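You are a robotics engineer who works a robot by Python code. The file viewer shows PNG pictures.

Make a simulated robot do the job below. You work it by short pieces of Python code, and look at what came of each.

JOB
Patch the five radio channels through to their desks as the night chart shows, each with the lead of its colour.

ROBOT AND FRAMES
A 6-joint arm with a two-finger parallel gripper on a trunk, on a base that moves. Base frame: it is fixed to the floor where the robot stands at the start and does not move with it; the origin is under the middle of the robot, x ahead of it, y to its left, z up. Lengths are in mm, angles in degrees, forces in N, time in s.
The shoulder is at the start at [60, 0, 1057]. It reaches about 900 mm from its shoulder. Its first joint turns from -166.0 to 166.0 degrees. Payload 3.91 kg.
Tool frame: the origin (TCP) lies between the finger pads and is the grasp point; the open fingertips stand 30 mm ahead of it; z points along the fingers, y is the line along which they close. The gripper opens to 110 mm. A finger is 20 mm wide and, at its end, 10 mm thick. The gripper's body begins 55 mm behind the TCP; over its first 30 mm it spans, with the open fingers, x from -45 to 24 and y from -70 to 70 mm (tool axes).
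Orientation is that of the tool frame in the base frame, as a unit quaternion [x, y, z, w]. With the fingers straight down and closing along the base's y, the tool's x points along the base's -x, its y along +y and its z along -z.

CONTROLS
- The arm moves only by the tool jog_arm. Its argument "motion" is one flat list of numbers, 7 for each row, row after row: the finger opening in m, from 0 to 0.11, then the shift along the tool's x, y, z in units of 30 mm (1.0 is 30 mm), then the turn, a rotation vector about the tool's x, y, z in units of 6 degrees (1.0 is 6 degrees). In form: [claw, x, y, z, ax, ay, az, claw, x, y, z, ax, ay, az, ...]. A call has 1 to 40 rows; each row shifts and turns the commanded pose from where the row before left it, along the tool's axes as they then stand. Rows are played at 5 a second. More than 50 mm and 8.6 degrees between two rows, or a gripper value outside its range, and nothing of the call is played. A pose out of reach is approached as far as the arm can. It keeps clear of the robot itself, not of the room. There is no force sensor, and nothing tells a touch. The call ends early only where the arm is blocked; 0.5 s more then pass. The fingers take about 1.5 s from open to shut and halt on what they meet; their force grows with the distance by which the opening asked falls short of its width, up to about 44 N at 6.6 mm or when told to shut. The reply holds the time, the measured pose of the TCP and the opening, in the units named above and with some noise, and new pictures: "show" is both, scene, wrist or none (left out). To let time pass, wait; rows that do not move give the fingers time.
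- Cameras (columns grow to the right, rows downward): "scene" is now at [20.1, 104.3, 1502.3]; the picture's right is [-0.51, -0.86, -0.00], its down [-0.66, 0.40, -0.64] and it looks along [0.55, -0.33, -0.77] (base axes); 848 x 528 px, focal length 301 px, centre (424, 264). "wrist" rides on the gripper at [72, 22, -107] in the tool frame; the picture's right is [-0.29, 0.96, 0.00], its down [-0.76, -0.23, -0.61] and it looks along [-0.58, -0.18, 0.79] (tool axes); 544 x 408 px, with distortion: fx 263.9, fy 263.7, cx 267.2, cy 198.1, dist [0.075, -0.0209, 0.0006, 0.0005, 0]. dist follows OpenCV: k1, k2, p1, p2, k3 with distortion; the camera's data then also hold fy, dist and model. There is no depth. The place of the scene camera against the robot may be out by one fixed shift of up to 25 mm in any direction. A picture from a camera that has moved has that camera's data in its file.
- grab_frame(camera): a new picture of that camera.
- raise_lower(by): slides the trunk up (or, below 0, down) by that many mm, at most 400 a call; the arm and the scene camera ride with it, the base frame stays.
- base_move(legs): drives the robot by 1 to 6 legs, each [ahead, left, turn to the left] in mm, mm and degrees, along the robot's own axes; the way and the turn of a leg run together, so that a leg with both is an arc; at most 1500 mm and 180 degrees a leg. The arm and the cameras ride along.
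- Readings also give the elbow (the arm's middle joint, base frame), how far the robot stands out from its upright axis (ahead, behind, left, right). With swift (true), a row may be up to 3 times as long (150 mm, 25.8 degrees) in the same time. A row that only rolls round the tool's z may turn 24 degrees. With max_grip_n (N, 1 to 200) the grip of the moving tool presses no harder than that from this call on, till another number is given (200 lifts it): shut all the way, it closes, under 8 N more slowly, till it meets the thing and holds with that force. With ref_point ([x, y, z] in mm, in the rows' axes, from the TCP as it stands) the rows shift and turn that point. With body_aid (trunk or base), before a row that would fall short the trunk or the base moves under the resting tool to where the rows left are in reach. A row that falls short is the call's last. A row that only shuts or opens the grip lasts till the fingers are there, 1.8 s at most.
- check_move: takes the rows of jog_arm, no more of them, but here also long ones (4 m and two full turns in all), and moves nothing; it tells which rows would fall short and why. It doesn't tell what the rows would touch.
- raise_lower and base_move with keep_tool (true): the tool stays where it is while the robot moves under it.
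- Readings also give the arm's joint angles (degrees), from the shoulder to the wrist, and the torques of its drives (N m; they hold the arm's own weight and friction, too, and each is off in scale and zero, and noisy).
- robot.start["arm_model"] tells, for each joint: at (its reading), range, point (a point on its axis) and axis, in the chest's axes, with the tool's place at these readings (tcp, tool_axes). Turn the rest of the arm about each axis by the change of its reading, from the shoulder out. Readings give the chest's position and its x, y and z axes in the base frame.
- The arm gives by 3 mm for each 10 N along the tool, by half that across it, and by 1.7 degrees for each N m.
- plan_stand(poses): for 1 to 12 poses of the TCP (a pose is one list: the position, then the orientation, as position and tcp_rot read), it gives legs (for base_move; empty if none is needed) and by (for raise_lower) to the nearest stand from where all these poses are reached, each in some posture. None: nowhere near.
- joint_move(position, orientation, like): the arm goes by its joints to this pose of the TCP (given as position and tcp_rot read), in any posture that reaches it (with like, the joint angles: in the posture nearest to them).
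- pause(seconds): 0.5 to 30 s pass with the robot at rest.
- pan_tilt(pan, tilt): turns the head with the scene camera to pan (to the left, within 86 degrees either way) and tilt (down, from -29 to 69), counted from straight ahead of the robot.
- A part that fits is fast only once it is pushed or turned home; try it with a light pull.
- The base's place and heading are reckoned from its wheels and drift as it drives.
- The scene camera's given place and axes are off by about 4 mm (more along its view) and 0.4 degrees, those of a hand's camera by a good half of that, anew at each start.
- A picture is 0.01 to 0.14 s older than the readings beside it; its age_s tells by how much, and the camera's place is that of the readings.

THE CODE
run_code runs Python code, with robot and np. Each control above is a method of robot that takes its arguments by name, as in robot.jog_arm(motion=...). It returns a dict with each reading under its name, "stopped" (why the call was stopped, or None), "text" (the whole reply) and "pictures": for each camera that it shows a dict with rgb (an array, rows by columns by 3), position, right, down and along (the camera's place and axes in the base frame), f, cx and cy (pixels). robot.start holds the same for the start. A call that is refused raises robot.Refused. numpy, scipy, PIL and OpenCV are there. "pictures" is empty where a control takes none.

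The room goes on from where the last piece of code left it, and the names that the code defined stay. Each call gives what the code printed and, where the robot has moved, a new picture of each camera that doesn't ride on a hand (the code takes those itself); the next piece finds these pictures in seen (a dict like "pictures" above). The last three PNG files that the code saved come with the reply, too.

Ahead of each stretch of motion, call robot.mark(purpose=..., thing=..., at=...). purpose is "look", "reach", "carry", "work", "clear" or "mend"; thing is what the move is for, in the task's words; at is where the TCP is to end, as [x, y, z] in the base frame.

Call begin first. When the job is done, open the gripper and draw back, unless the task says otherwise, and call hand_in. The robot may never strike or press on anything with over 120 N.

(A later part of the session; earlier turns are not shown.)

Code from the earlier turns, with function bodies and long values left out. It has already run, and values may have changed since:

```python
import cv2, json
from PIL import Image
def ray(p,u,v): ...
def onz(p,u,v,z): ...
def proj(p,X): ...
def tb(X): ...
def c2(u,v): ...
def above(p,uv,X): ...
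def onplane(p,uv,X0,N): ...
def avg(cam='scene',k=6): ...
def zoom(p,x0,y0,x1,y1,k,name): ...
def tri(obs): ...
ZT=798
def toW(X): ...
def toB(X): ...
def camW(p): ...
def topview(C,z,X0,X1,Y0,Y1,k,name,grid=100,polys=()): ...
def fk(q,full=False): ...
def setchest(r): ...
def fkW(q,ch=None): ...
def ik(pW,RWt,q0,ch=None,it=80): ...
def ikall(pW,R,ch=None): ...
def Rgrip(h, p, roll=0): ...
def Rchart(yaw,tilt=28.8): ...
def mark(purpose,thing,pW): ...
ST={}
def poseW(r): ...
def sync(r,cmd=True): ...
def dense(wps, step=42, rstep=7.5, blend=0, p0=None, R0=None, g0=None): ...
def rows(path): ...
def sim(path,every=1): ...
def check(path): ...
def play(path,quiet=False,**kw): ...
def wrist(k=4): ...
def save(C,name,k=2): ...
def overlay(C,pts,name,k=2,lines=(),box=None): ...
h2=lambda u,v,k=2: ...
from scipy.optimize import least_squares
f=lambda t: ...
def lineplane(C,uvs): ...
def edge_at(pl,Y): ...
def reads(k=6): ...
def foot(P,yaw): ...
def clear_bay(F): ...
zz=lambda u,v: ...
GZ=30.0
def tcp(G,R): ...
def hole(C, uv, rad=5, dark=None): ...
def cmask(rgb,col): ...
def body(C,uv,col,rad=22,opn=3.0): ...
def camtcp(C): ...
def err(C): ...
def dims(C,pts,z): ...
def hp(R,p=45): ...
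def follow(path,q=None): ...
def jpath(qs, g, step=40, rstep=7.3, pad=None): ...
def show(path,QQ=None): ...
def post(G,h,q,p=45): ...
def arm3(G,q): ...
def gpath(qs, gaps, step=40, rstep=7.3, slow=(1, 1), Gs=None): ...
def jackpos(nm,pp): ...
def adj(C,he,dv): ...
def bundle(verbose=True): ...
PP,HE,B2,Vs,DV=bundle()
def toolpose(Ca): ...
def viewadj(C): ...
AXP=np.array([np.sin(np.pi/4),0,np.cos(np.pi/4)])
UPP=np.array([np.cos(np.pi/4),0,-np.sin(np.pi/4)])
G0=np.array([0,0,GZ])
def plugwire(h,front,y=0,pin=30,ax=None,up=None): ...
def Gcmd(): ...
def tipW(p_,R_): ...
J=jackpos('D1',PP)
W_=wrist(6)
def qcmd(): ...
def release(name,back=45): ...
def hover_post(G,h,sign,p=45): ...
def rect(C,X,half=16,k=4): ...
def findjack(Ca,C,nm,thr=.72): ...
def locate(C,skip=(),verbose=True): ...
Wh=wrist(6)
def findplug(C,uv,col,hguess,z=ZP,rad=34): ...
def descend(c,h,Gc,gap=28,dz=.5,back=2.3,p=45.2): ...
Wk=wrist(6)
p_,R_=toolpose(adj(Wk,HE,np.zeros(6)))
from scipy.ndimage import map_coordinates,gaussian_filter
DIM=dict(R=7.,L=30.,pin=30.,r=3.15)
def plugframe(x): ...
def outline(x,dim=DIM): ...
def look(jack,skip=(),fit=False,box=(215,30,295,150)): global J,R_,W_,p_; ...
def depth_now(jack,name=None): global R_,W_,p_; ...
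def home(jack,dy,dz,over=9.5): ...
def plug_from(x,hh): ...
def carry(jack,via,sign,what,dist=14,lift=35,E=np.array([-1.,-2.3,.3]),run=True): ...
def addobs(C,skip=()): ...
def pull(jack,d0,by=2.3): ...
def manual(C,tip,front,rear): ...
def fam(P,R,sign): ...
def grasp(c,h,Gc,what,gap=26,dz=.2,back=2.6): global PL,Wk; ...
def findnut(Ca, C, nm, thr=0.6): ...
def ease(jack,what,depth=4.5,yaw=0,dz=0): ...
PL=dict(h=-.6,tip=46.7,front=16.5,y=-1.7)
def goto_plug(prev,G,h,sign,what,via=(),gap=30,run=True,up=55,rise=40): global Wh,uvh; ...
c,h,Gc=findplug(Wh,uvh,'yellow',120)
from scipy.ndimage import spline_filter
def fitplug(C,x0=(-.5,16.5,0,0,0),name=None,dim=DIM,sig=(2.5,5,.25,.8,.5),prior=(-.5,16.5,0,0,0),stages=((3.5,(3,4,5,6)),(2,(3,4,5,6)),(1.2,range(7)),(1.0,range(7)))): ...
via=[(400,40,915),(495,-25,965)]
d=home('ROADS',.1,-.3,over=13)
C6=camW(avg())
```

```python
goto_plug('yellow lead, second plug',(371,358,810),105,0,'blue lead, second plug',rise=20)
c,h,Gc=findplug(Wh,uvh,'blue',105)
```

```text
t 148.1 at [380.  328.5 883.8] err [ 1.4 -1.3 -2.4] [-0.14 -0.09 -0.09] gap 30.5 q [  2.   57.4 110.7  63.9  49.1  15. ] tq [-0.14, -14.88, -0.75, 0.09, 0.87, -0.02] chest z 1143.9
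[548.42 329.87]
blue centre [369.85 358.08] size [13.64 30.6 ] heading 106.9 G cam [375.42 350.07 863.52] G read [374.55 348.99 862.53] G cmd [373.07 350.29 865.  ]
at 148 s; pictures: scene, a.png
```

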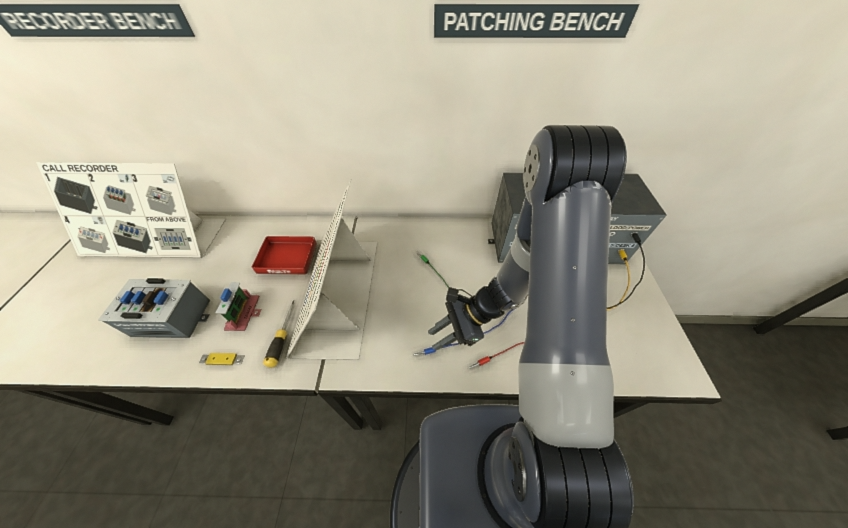

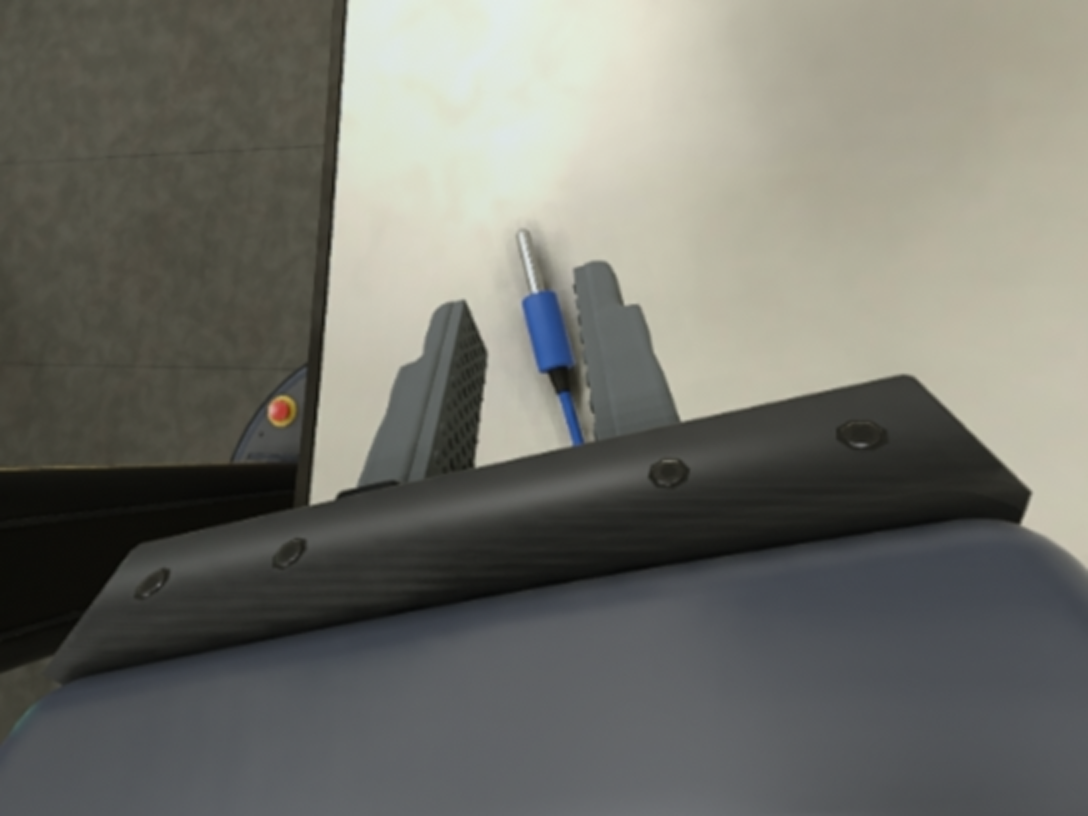

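```python
def descend(c,h,Gc,gap=28,dz=.2,back=2.3,p=45.2):
    a=np.array([np.cos(np.radians(h)),np.sin(np.radians(h)),0]);R=Rgrip(h,p)
    E=Gc-Gcmd();E[2]=.7+.3*.5*(E[2]+(ST['pm']+ST['Rm'][:,2]*GZ-Gcmd())[2])
    G=c-a*back+[0,0,dz]-E
    return dense([(tcp(G+[0,0,22]-a*2,R),R,gap,22),(tcp(G+[0,0,6],R),R,gap,17),(tcp(G,R),R,gap,7)])
def grasp(c,h,Gc,what,gap=26,dz=.2,back=2.4):
    global Wk,PL,XF
    path=descend(np.array(c,float),h,Gc,gap=gap,dz=dz,back=back)
    txt=robot.check_move(motion=rows(path))['text'];assert 'every row' in txt,txt
    mark('reach',what,path[-1][0])
    play(path+[[path[-1][0],path[-1][1],0]])
    Wk=wrist(6);save(Wk,'a.png')
    p_,R_=toolpose(adj(Wk,HE,np.zeros(6)));Gz=((p_+R_[:,2]*GZ)[2],(ST['pm']+ST['Rm'][:,2]*GZ)[2],Gcmd()[2]);print('G z cam, read, cmd',np.round(Gz,2),hp(R_))
    XF=x=fitplug(Wk,name='b.png')
    hh=.65*(809.6-(Gz[0]+Gz[1])/2)+.35*((plugframe(x)[0]+plugframe(x)[1]*30-G0)@UPP-1.0)
    PL=plug_from(x,hh);PL['y']-=.3;print(PL)
grasp(c,h,Gc,'blue lead, second plug')
via=[(405,290,935),(455,110,1010),(510,-90,1000)]
carry('FLOOD',via,1,'blue lead, second plug to FLOOD',E=np.array([-.2,-1.6,.0]),run=False)
```

```text
t 150.0 at [375.4 334.9 829.5] err [ 1.1 -0.9 -1.5] [-0.02  0.05 -0.18] gap 13.6 q [  0.7  67.1 106.5  67.7  46.8   8.3] tq [-0.55, -16.77, -0.03, 0.15, 0.87, 0.04] chest z 1143.9
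G z cam, read, cmd [808.82 808.21 809.69] [106.78  -0.54  -0.1 ]
plug h,front,y,yaw,pitch [ 2.79 15.05  0.01 -0.29 -0.61] tip ahead 45.0 up 2.2 y -0.3 n 55 rms 0.53
{'h': 1.137844540086119, 'tip': 45.933764806419276, 'front': 15.733764806419273, 'y': -0.7258571043886157}
0 G [369. 356. 827.] hpr [107.   0.  -0.] [  1.  64. 108.  66.  48.  10.]
1 G [373. 353. 861.] hpr [105.  -1.   0.] [  1.  58. 111.  65.  48.  15.]
2 G [384. 335. 893.] hpr [98. -2.  1.] [  4.  51. 115.  65.  48.  18.]
3 G [396. 312. 917.] hpr [92. -3.  2.] [  8.  45. 117.  66.  47.  21.]
4 G [406. 287. 937.] hpr [85. -4.  3.] [ 12.  40. 119.  66.  46.  24.]
5 G [415. 263. 954.] hpr [78. -5.  4.] [ 16.  36. 121.  67.  45.  27.]
6 G [423. 236. 971.] hpr [71. -5.  5.] [ 20.  32. 122.  67.  44.  30.]
7 G [430. 208. 986.] hpr [64. -5.  6.] [ 25.  29. 123.  67.  43.  33.]
8 G [438. 178. 998.] hpr [57. -5.  7.] [ 29.  27. 123.  68.  43.  36.]
9 G [ 446.  145. 1007.] hpr [50. -5.  8.] [ 33.  26. 122.  68.  42.  39.]
10 G [ 455.  111. 1010.] hpr [43. -5.  7.] [ 36.  26. 120.  69.  41.  42.]
11 G [ 464.   75. 1010.] hpr [36. -5.  6.] [ 40.  28. 117.  69.  40.  45.]
12 G [ 472.   35. 1009.] hpr [29. -4.  6.] [ 43.  30. 114.  70.  39.  49.]
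13 G [ 481.   -4. 1007.] hpr [23. -4.  5.] [ 46.  32. 111.  70.  38.  53.]
14 G [ 492.  -42. 1004.] hpr [17. -3.  4.] [ 48.  35. 107.  70.  37.  56.]
15 G [ 505.  -80. 1001.] hpr [11. -3.  3.] [ 50.  38. 102.  71.  36.  60.]
16 G [ 523. -114.  994.] hpr [ 7. -2.  3.] [50. 42. 96. 72. 35. 64.]
17 G [ 544. -144.  979.] hpr [ 4. -1.  2.] [50. 47. 90. 72. 35. 67.]
18 G [ 570. -167.  962.] hpr [ 1. -0.  1.] [50. 52. 84. 72. 34. 70.]
19 G [ 601. -173.  949.] hpr [-0.  0. -0.] [48. 56. 78. 72. 33. 75.]
20 G [ 618. -173.  944.] hpr [0. 0. 0.] [46. 58. 75. 71. 32. 77.]
every row is in reach
at 150 s; pictures: scene, a.png, b.png
```

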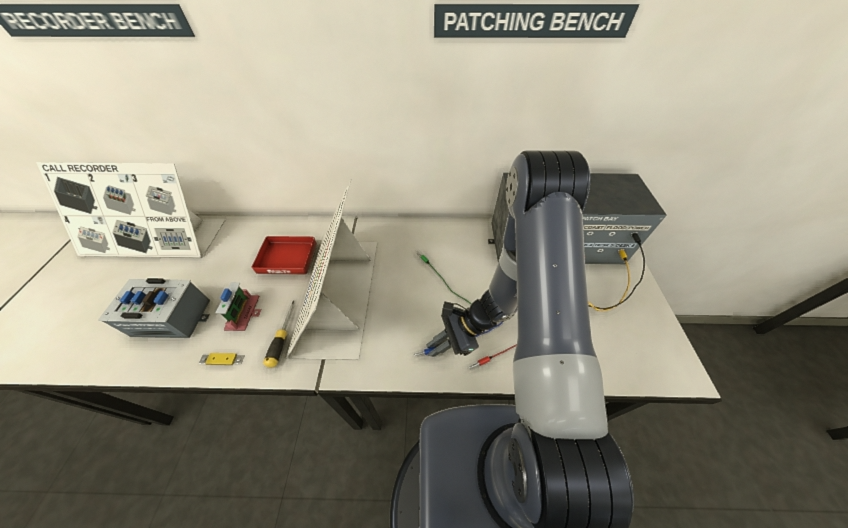

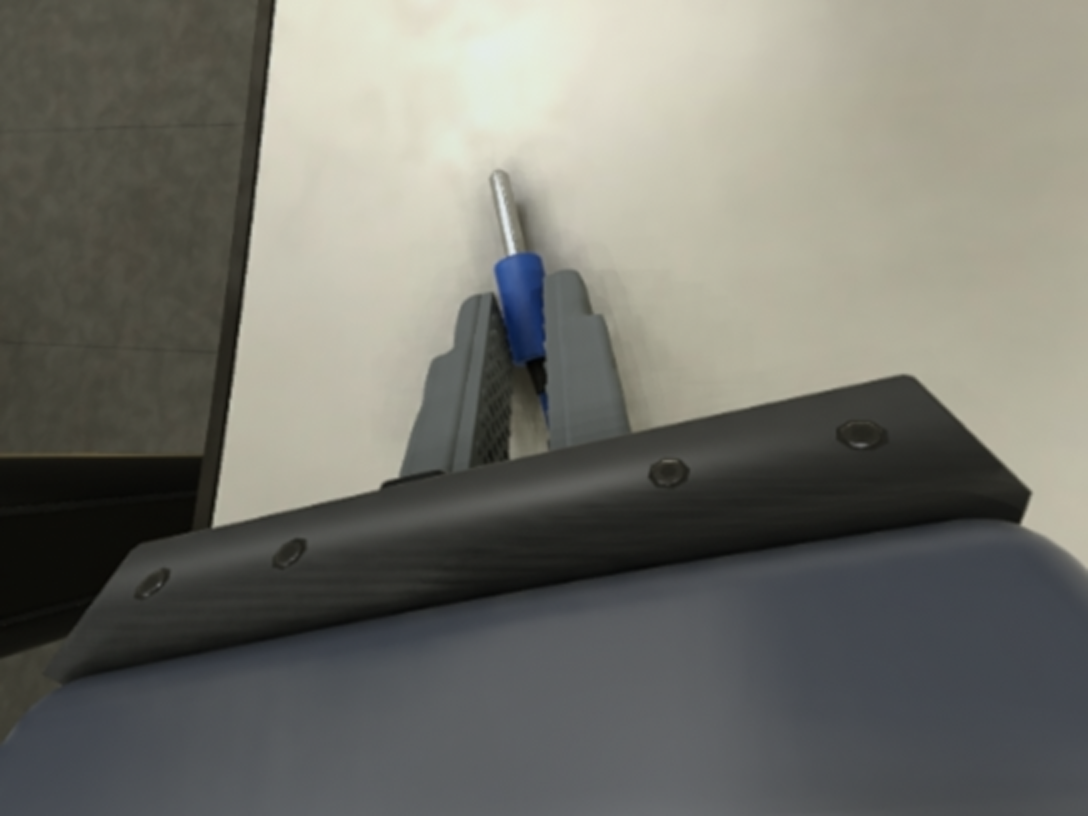

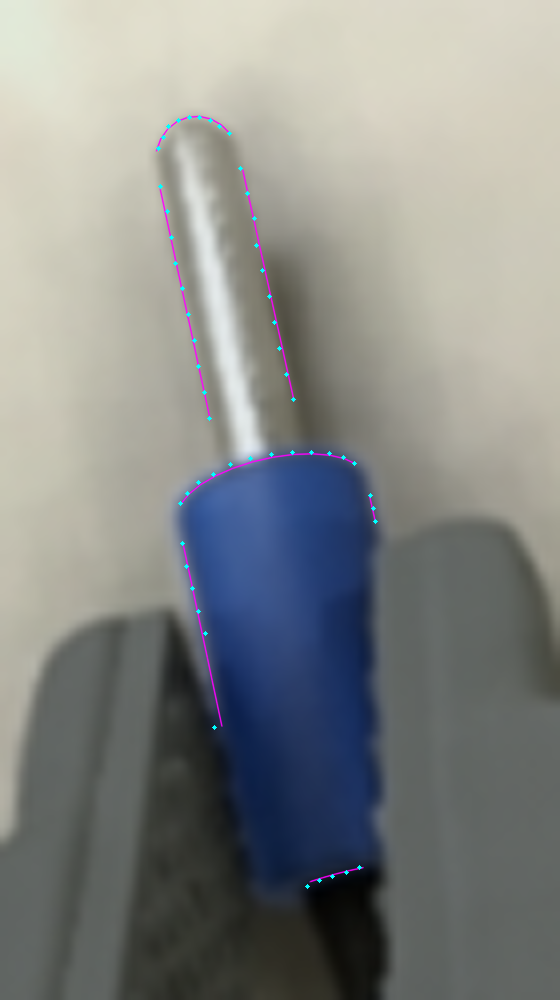

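```python
carry('FLOOD',via,1,'blue lead, second plug to FLOOD',E=np.array([-.2,-1.6,.0]))
look('FLOOD');x=fitplug(W_,x0=XF,name='c.png')
```

```text
t 155.3 at [ 596.3 -171.3  963.3] err [-0.6  1.6 -2.2] [-0.03 -0.08 -0.32] gap 13.7 q [46.  58.1 75.2 71.3 31.8 76.7] tq [-0.12, -21.66, -4.98, 0.42, 0.12, -0.07] chest z 1143.2
seen [('COAST', [-0.0, -0.0]), ('FLOOD', [-0.1, 0.0]), ('D5', [0.2, -0.0])] dv [-0.2   0.56  0.17 -0.06  0.    0.01] G [ 618.41 -172.73  942.72] hpr [-0.05 -0.07  0.03]
jack - tip [13.49 -2.46  1.6 ]
plug h,front,y,yaw,pitch [ 2.21 15.31  0.04 -0.65  0.02] tip ahead 45.3 up 2.2 y -0.6 n 50 rms 0.81
at 155 s; pictures: scene, a.png, b.png, c.png
```

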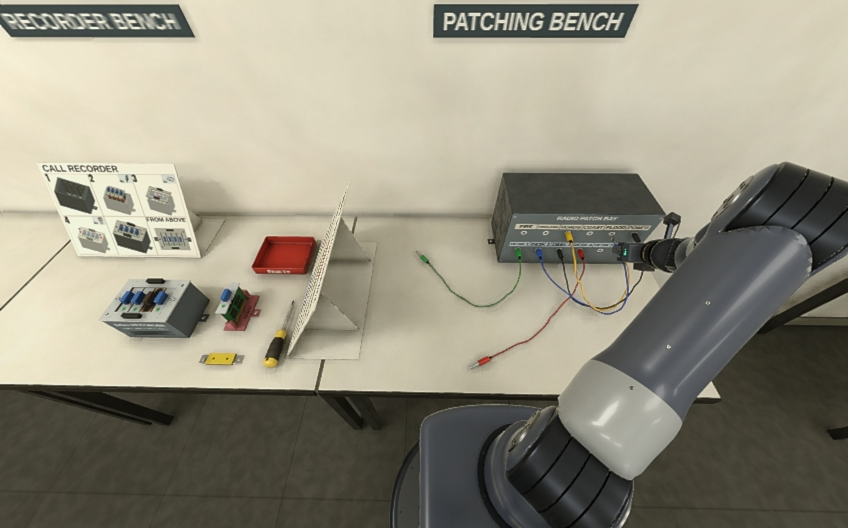

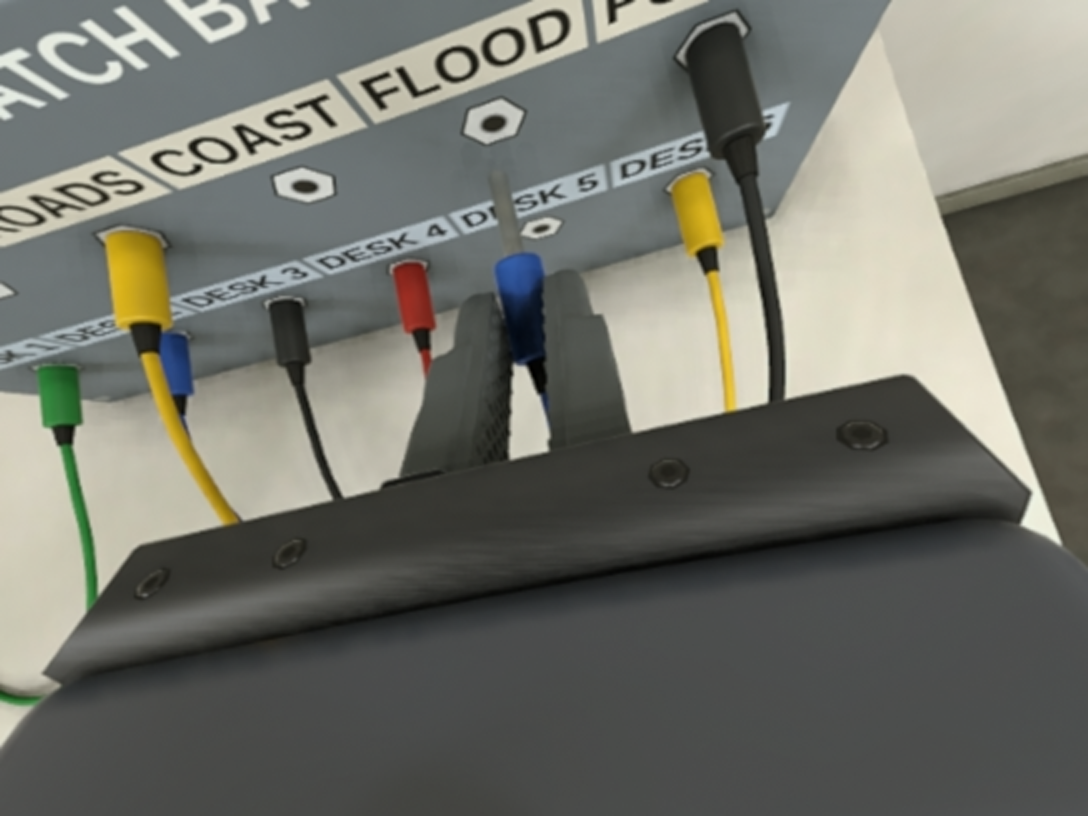

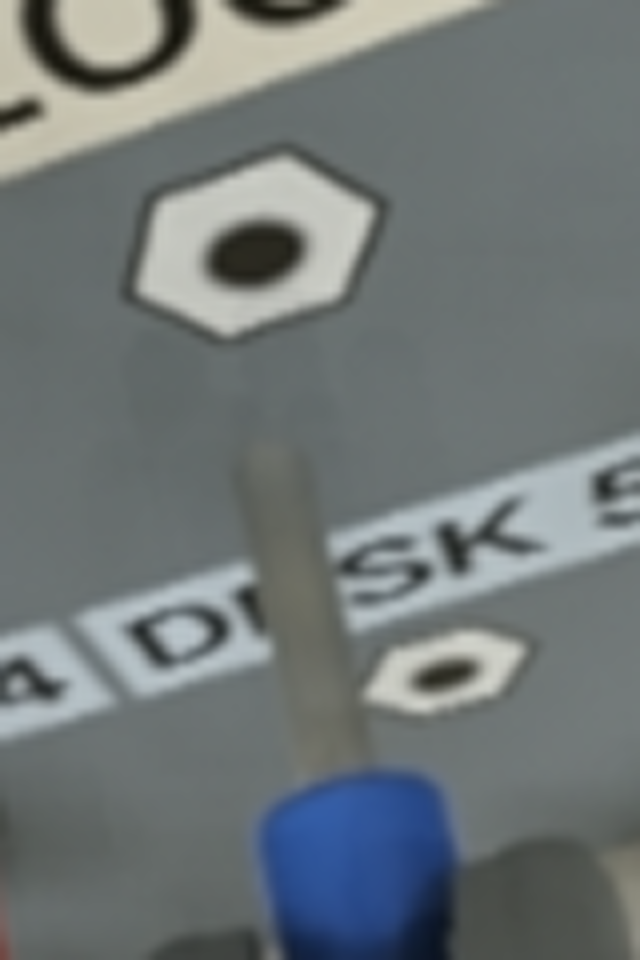

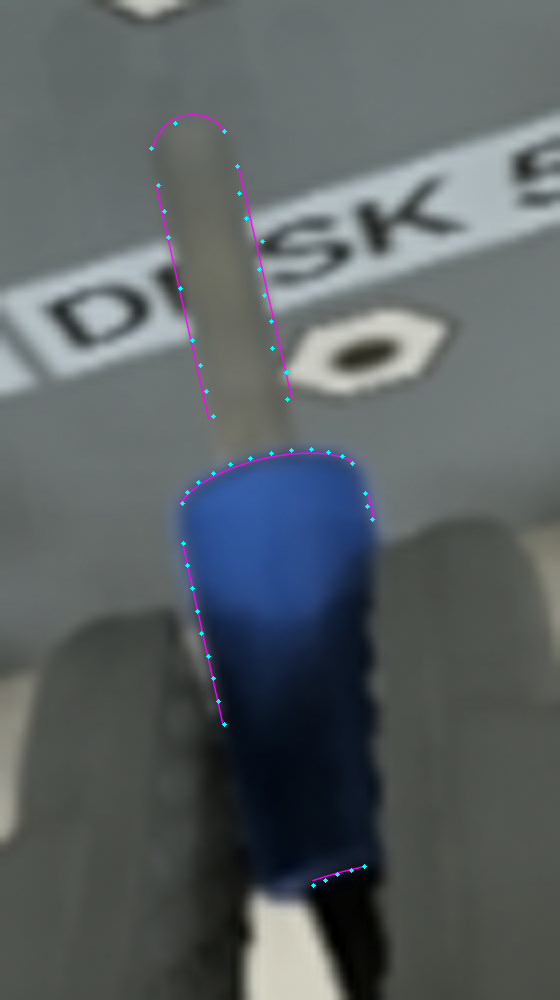

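```python
PL['y']=-.9
ease('FLOOD','blue lead, second plug into FLOOD',yaw=-.4)
```

```text
t 156.6 at [ 615.3 -175.3  966.6] err [ 0.4 -0.3 -0.5] [ 0.17 -0.07 -0.1 ] gap 13.7 q [44.9 59.3 71.9 68.1 31.7 81.6] tq [-0.34, -21.05, -6.6, 0.54, -0.21, 0.04] chest z 1143.3
seen [('COAST', [-0.0, 0.0])] dv [-1.27  0.7  -0.35  0.02  0.06  0.05] G [ 634.95 -175.55  945.44] hpr [-0.3  -0.31 -0.06]
jack - tip [-3.06  0.39 -0.94]
at 157 s; pictures: scene, a.png, b.png
```

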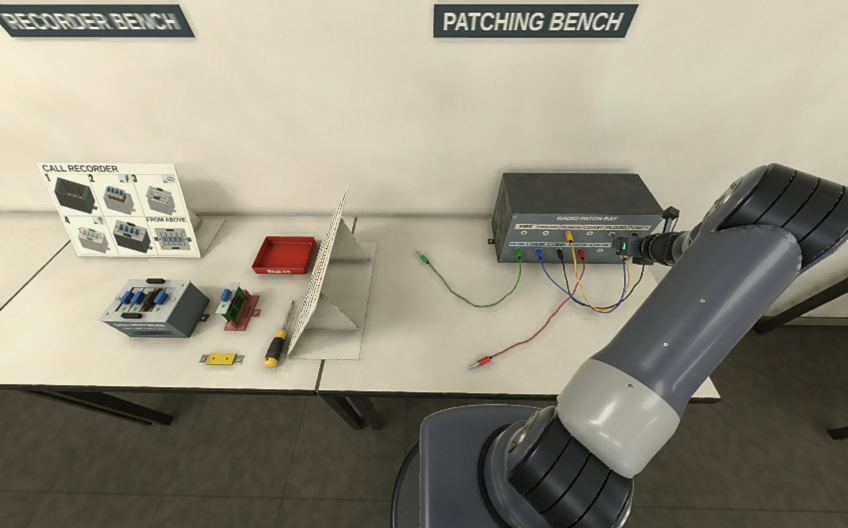

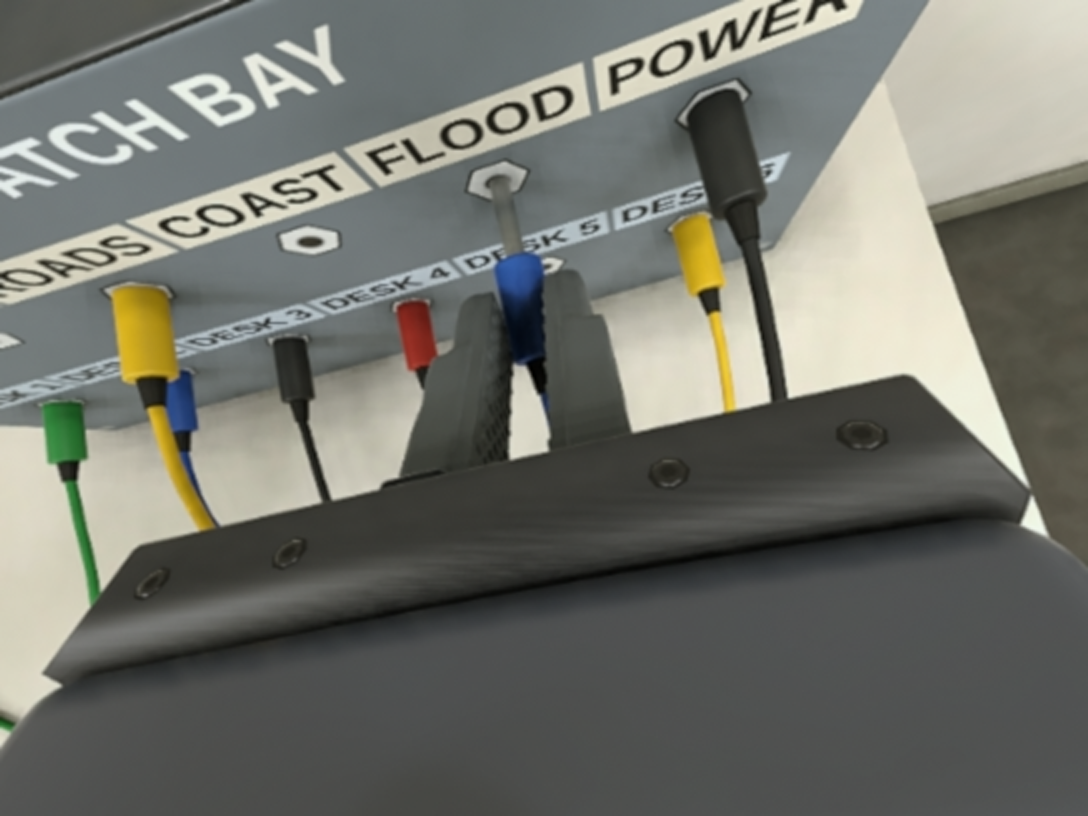

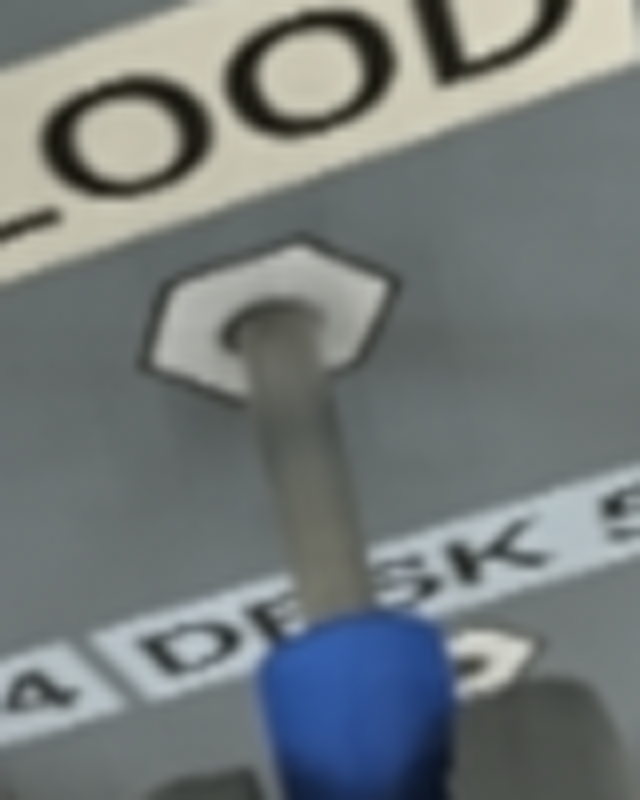

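```python
def feed(jack,dy,dz):
    play(dense([(ST['p']+[.3,dy,dz],None,0,4),(ST['p']+[5,dy,dz],None,0,4.8)]))
    look(jack,skip=(jack,),box=(215,50,295,150));zoom(W_,215,50,295,150,6,'c.png')
    return (J-tipW(p_,R_))[0]<-6.5
if feed('FLOOD',.7,-.6):
    d=home('FLOOD',0,0,over=13)
    if d[0]<-29.4: print(pull('FLOOD',d))
```

```text
t 157.2 at [ 619.8 -174.7  967. ] err [-0.1 -0.3  0.5] [ 0.07 -0.1   0.12] gap 13.7 q [44.5 59.7 71.1 67.9 31.5 82.2] tq [0.41, -20.98, -5.81, 0.53, -0.33, -0.11] chest z 1143.3
seen [('COAST', [0.0, 0.0])] dv [-1.48  0.03 -0.83 -0.02  0.08  0.04] G [ 640.14 -175.35  945.26] hpr [-0.38  0.05 -0.11]
jack - tip [-8.24  0.26 -1.05]
t 159.2 at [ 640.5 -175.2  966.4] err [-14.3  -0.8   0.2] [0.37 1.07 0.2 ] gap 13.7 q [42.7 62.  65.8 62.4 31.8 89.5] tq [-7.53, -24.81, -15.58, 2.83, -1.64, 0.06] chest z 1144.3
pressed: jack - tip [-29.88  -0.    -1.07] [('COAST', [162.5, 159.9])]
t 160.1 at [ 640.2 -175.1  965.9] err [ 0.4 -0.7 -0.6] [ 0.07 -0.1   0.12] gap 13.6 q [43.1 61.5 67.  65.  31.6 86.6] tq [1.24, -20.35, -5.9, 0.42, -0.37, -0.1] chest z 1143.5
pulled: jack - tip [-29.55   0.27  -1.62]
True
at 160 s; pictures: scene, c.png, a.png, b.png
```

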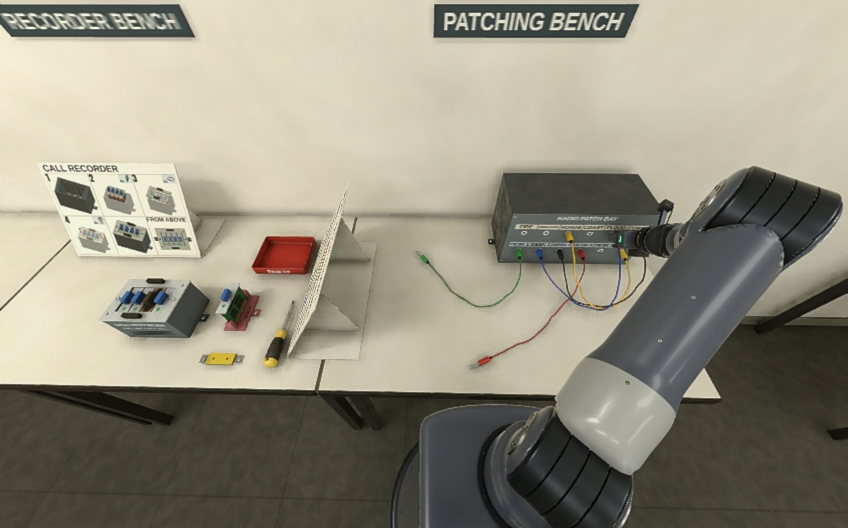

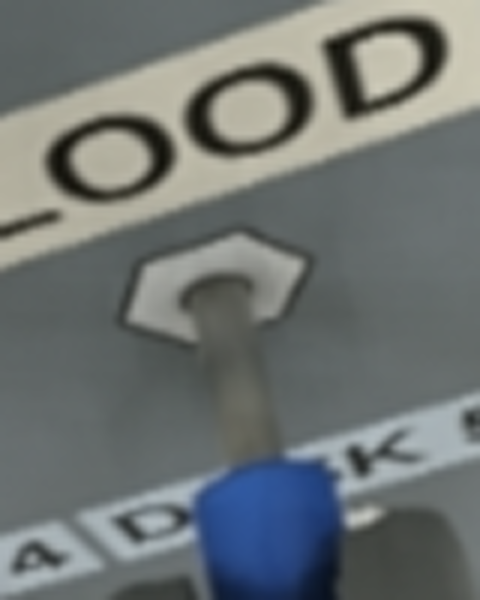

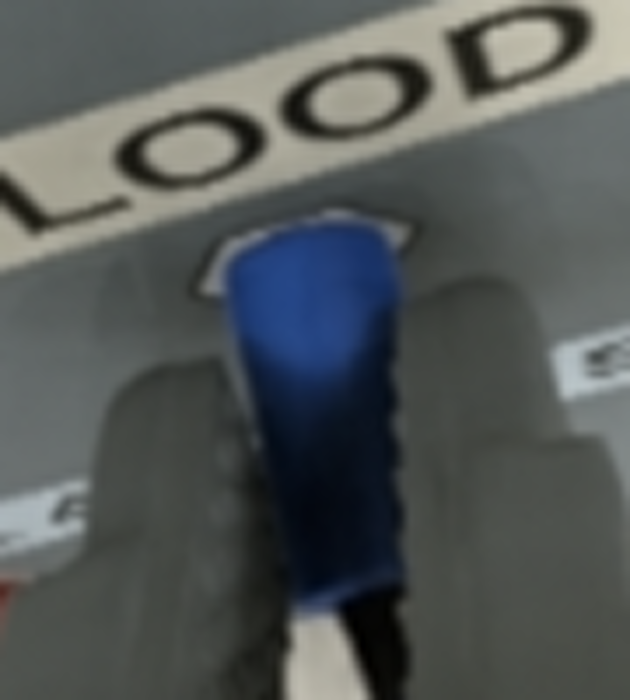

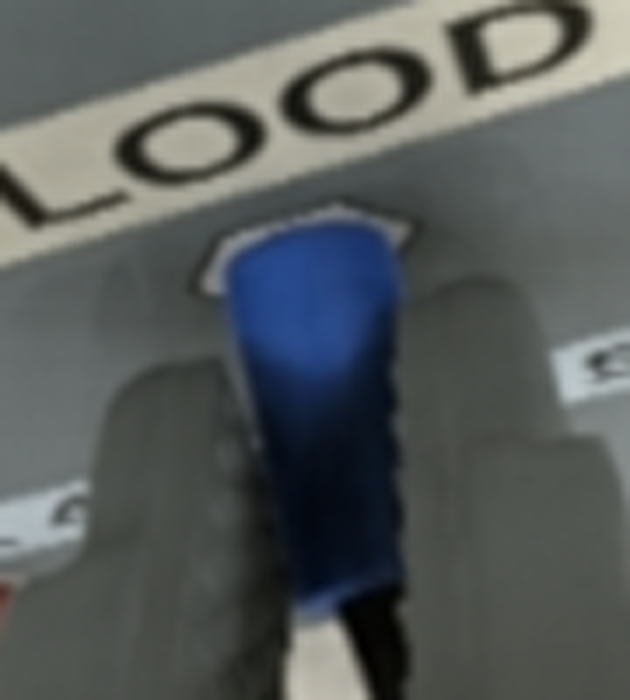

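```python
C6=camW(avg());topview(C6,ZT+8,230,800,-420,620,1.3,'c.png')
viag=[(555,40,1010),(590,260,950)]
goto_plug('blue lead, second plug',(690,375,810),38,1,'green lead, second plug',via=viag,rise=25,run=False)
```

```text
0 G [ 599. -162.  997.] hpr [ 2.  0. -0.] [47. 50. 79. 65. 36. 82.]
1 G [ 579. -131. 1005.] hpr [ 4. -0. -0.] [47. 46. 86. 67. 36. 77.]
2 G [ 569.  -93. 1007.] hpr [ 6. -1. -1.] [45. 42. 92. 70. 35. 75.]
3 G [ 562.  -54. 1009.] hpr [ 7. -1. -2.] [42. 40. 97. 73. 34. 73.]
4 G [ 558.  -15. 1010.] hpr [ 8. -1. -3.] [ 39.  37. 102.  76.  33.  71.]
5 G [ 555.   24. 1010.] hpr [10. -1. -4.] [ 35.  35. 106.  79.  32.  69.]
6 G [ 556.   64. 1009.] hpr [13. -1. -4.] [ 31.  34. 108.  83.  31.  67.]
7 G [ 558.  103. 1003.] hpr [16. -1. -5.] [ 26.  34. 110.  86.  30.  65.]
8 G [563. 141. 994.] hpr [20. -2. -5.] [ 21.  35. 110.  89.  29.  63.]
9 G [569. 178. 983.] hpr [24. -2. -5.] [ 16.  37. 110.  91.  28.  61.]
10 G [577. 214. 970.] hpr [27. -3. -5.] [ 11.  39. 108.  94.  27.  58.]
11 G [587. 249. 955.] hpr [30. -3. -4.] [  6.  42. 106.  98.  26.  56.]
12 G [599. 282. 939.] hpr [33. -3. -4.] [  2.  46. 103. 101.  25.  54.]
13 G [618. 310. 920.] hpr [35. -3. -3.] [ -2.  50.  99. 104.  24.  51.]
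14 G [641. 335. 901.] hpr [37. -2. -2.] [ -4.  55.  94. 107.  23.  49.]
15 G [665. 356. 880.] hpr [38. -1. -1.] [ -7.  60.  88. 110.  22.  47.]
16 G [684. 370. 865.] hpr [38.  0.  0.] [ -8.  64.  83. 112.  22.  46.]
every row is in reach
at 160 s; pictures: scene, c.png
```

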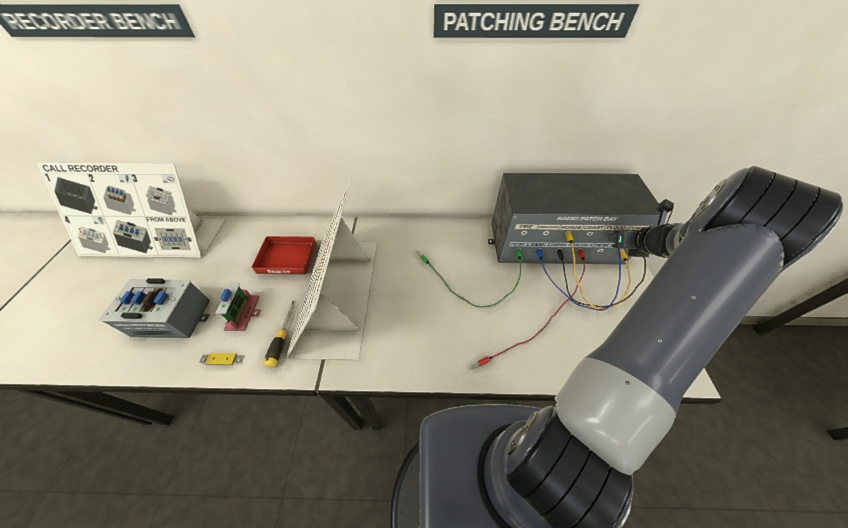

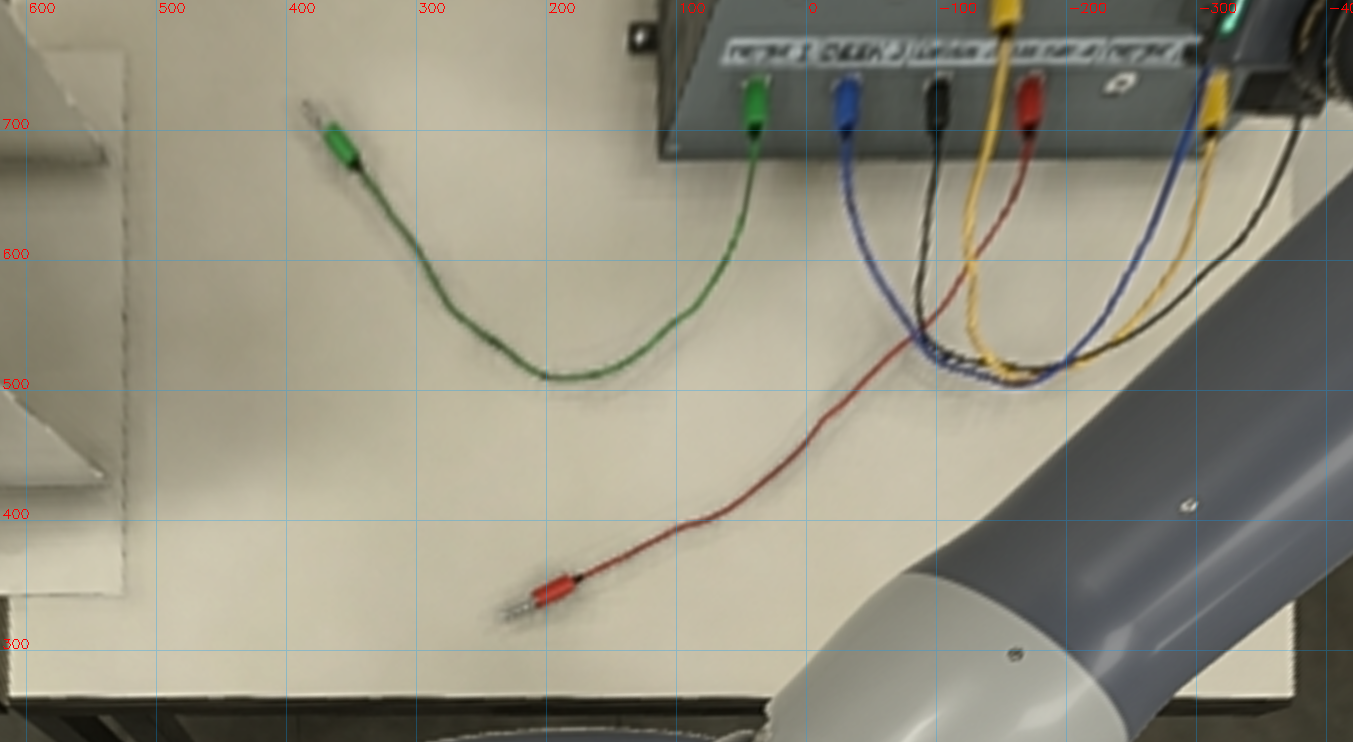

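```python
goto_plug('blue lead, second plug',(690,375,810),38,1,'green lead, second plug',via=viag,rise=25)
c,h,Gc=findplug(Wh,uvh,'green',38)
```

```text
t 165.5 at [668.3 356.4 883.8] err [ 1.3 -0.6 -2.4] [-0.24  0.09 -0.16] gap 30.7 q [ -7.9  64.4  82.6 111.2  21.4  45.9] tq [-0.73, -21.02, -3.7, 0.29, 0.66, -0.01] chest z 1142.8
[546.2  333.23]
green centre [686.98 373.79] size [14.03 30.64] heading 38.6 G cam [685.99 367.69 863.15] G read [685.03 369.36 862.51] G cmd [683.7  370.07 865.02]
at 165 s; pictures: scene, a.png
```

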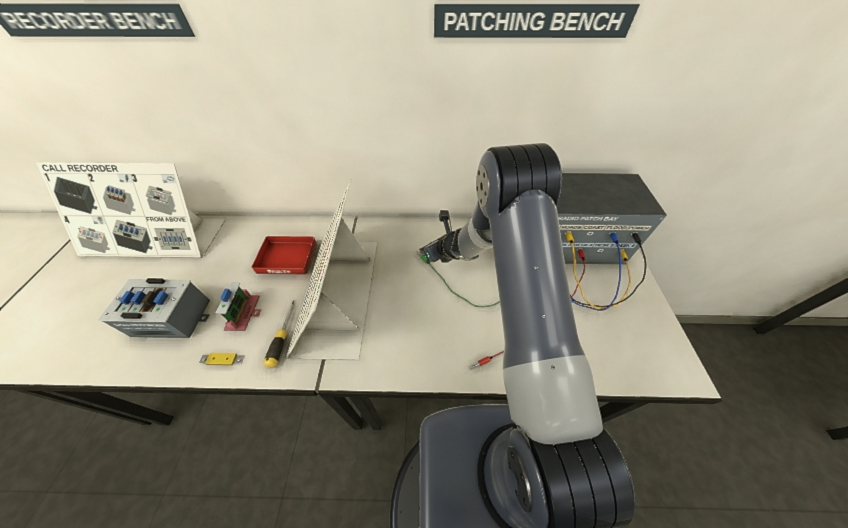

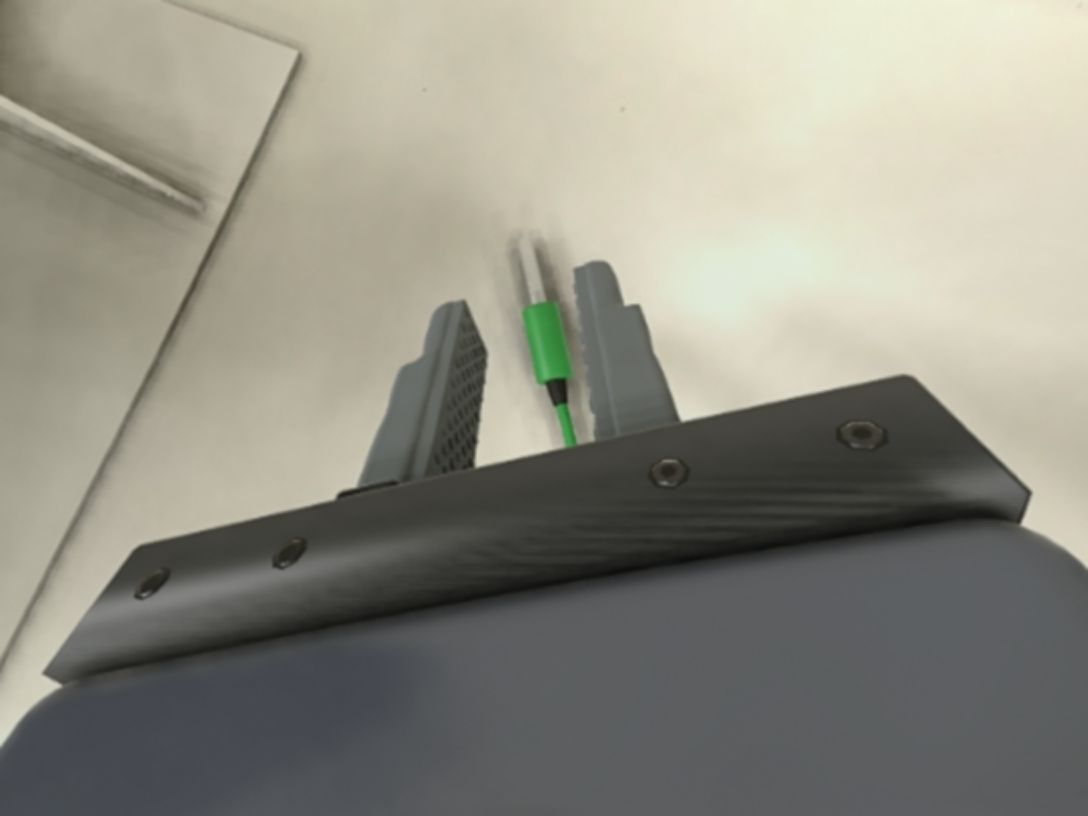

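```python
grasp(c,h,Gc,'green lead, second plug',dz=1.3)
via=[(615,315,905),(555,150,990)]
carry('AMBULANCE',via,1,'green lead, second plug to AMBULANCE',E=np.array([-.2,-1.3,-.3]),run=False)
```

```text
t 168.0 at [665.9 361.3 831.9] err [-0.4 -0.2 -0.2] [-0.15 -0.06 -0.29] gap 13.5 q [ -8.3  71.6  79.5 120.1  23.1  36.2] tq [-0.08, -21.43, -3.39, 0.14, 0.79, -0.02] chest z 1142.8
G z cam, read, cmd [810.99 810.59 810.86] [38.26 -0.46  0.15]
plug h,front,y,yaw,pitch [ 1.37 16.74  0.14 -1.11 -0.04] tip ahead 46.7 up 1.3 y -0.9 n 50 rms 0.82
{'h': -0.6585456638065739, 'tip': 48.16266113870104, 'front': 17.962661138701037, 'y': -1.469354305573613}
0 G [685. 375. 830.] hpr [39. -0. -0.] [ -8.  69.  80. 116.  23.  41.]
1 G [676. 369. 864.] hpr [38. -0.  0.] [ -8.  63.  85. 114.  22.  43.]
2 G [648. 347. 883.] hpr [36. -1. -1.] [ -6.  58.  92. 114.  22.  43.]
3 G [621. 322. 900.] hpr [34. -3. -2.] [ -4.  53.  98. 114.  22.  42.]
4 G [602. 294. 921.] hpr [31. -3. -2.] [ -1.  48. 104. 115.  22.  42.]
5 G [586. 264. 943.] hpr [28. -3. -2.] [  2.  44. 108. 115.  22.  42.]
6 G [572. 232. 963.] hpr [24. -2. -1.] [  6.  39. 112. 116.  22.  42.]
7 G [561. 196. 981.] hpr [19. -1. -1.] [ 11.  35. 115. 116.  22.  41.]
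8 G [555. 156. 990.] hpr [14. -1. -0.] [ 15.  33. 116. 116.  22.  41.]
9 G [557. 115. 987.] hpr [ 9. -1. -0.] [ 20.  35. 115. 117.  22.  41.]
10 G [563.  75. 978.] hpr [ 5. -0. -0.] [ 24.  37. 112. 117.  22.  40.]
11 G [573.  36. 967.] hpr [ 1. -0. -0.] [ 28.  41. 109. 118.  22.  40.]
12 G [597.  18. 951.] hpr [0. 0. 0.] [ 28.  45. 103. 117.  22.  41.]
13 G [616.  18. 946.] hpr [0. 0. 0.] [ 27.  47. 100. 116.  20.  43.]
every row is in reach
at 168 s; pictures: scene, a.png, b.png
```

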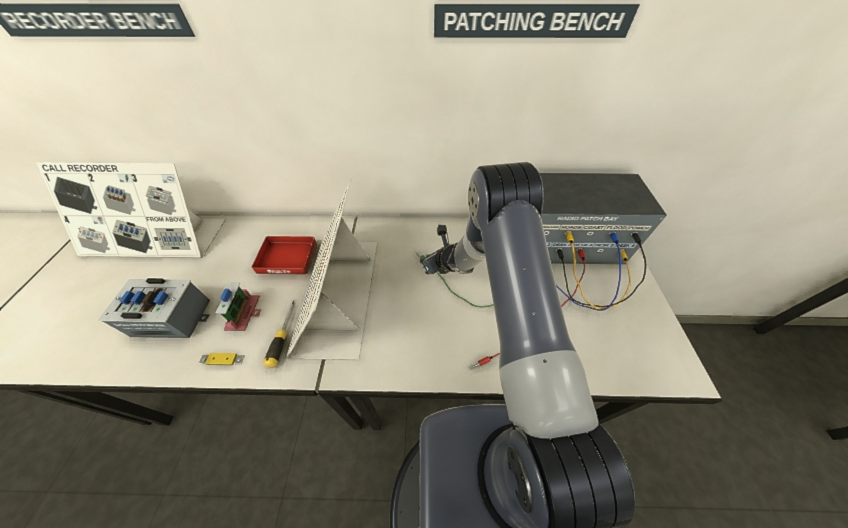

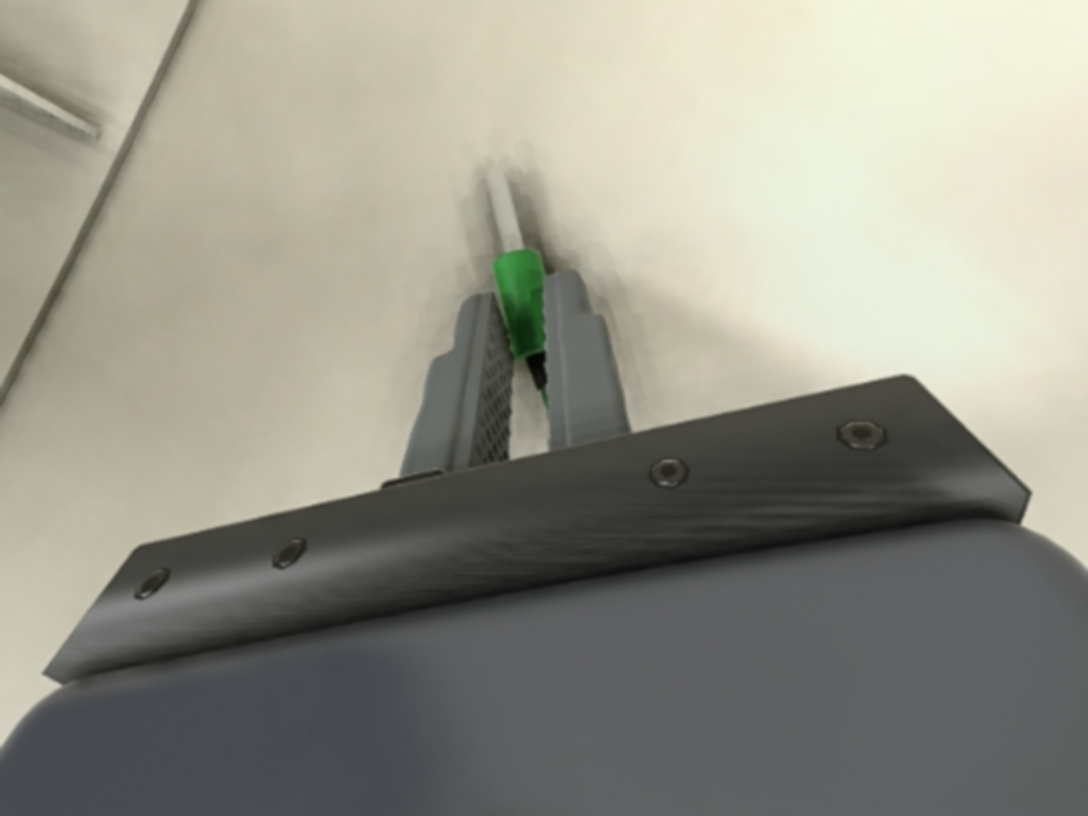

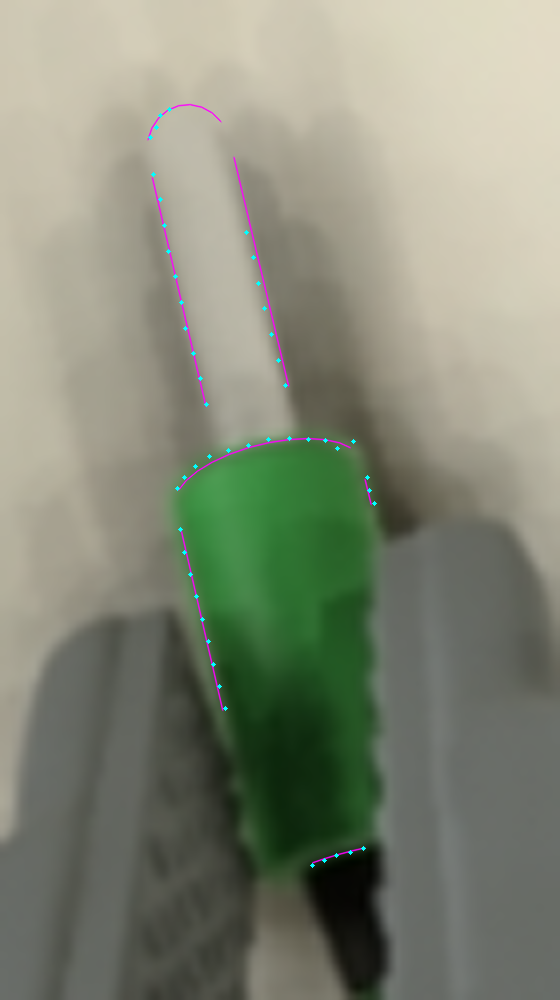

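```python
carry('AMBULANCE',via,1,'green lead, second plug to AMBULANCE',E=np.array([-.2,-.3,-.3]))
look('AMBULANCE');x=fitplug(W_,x0=XF,name='c.png')
```

```text
t 171.9 at [594.8  16.9 966. ] err [ 0.2  0.  -1.6] [ 0.09  0.26 -0.17] gap 13.5 q [ 27.1  47.6  99.6 115.7  20.2  43.8] tq [0.26, -16.91, -4.1, 0.24, 0.73, -0.07] chest z 1142.5
seen [('FIRE', [0.0, 0.0]), ('AMBULANCE', [-0.0, 0.0]), ('D5', [0.0, -0.0])] dv [-1.36  0.36  0.04 -0.09  0.04  0.07] G [615.44  14.39 945.82] hpr [-0.03 -0.28  0.01]
jack - tip [14.23  0.76  0.46]
plug h,front,y,yaw,pitch [ 0.62 17.   -0.02 -1.38 -0.05] tip ahead 47.0 up 0.6 y -1.3 n 53 rms 0.91
at 172 s; pictures: scene, a.png, b.png, c.png
```

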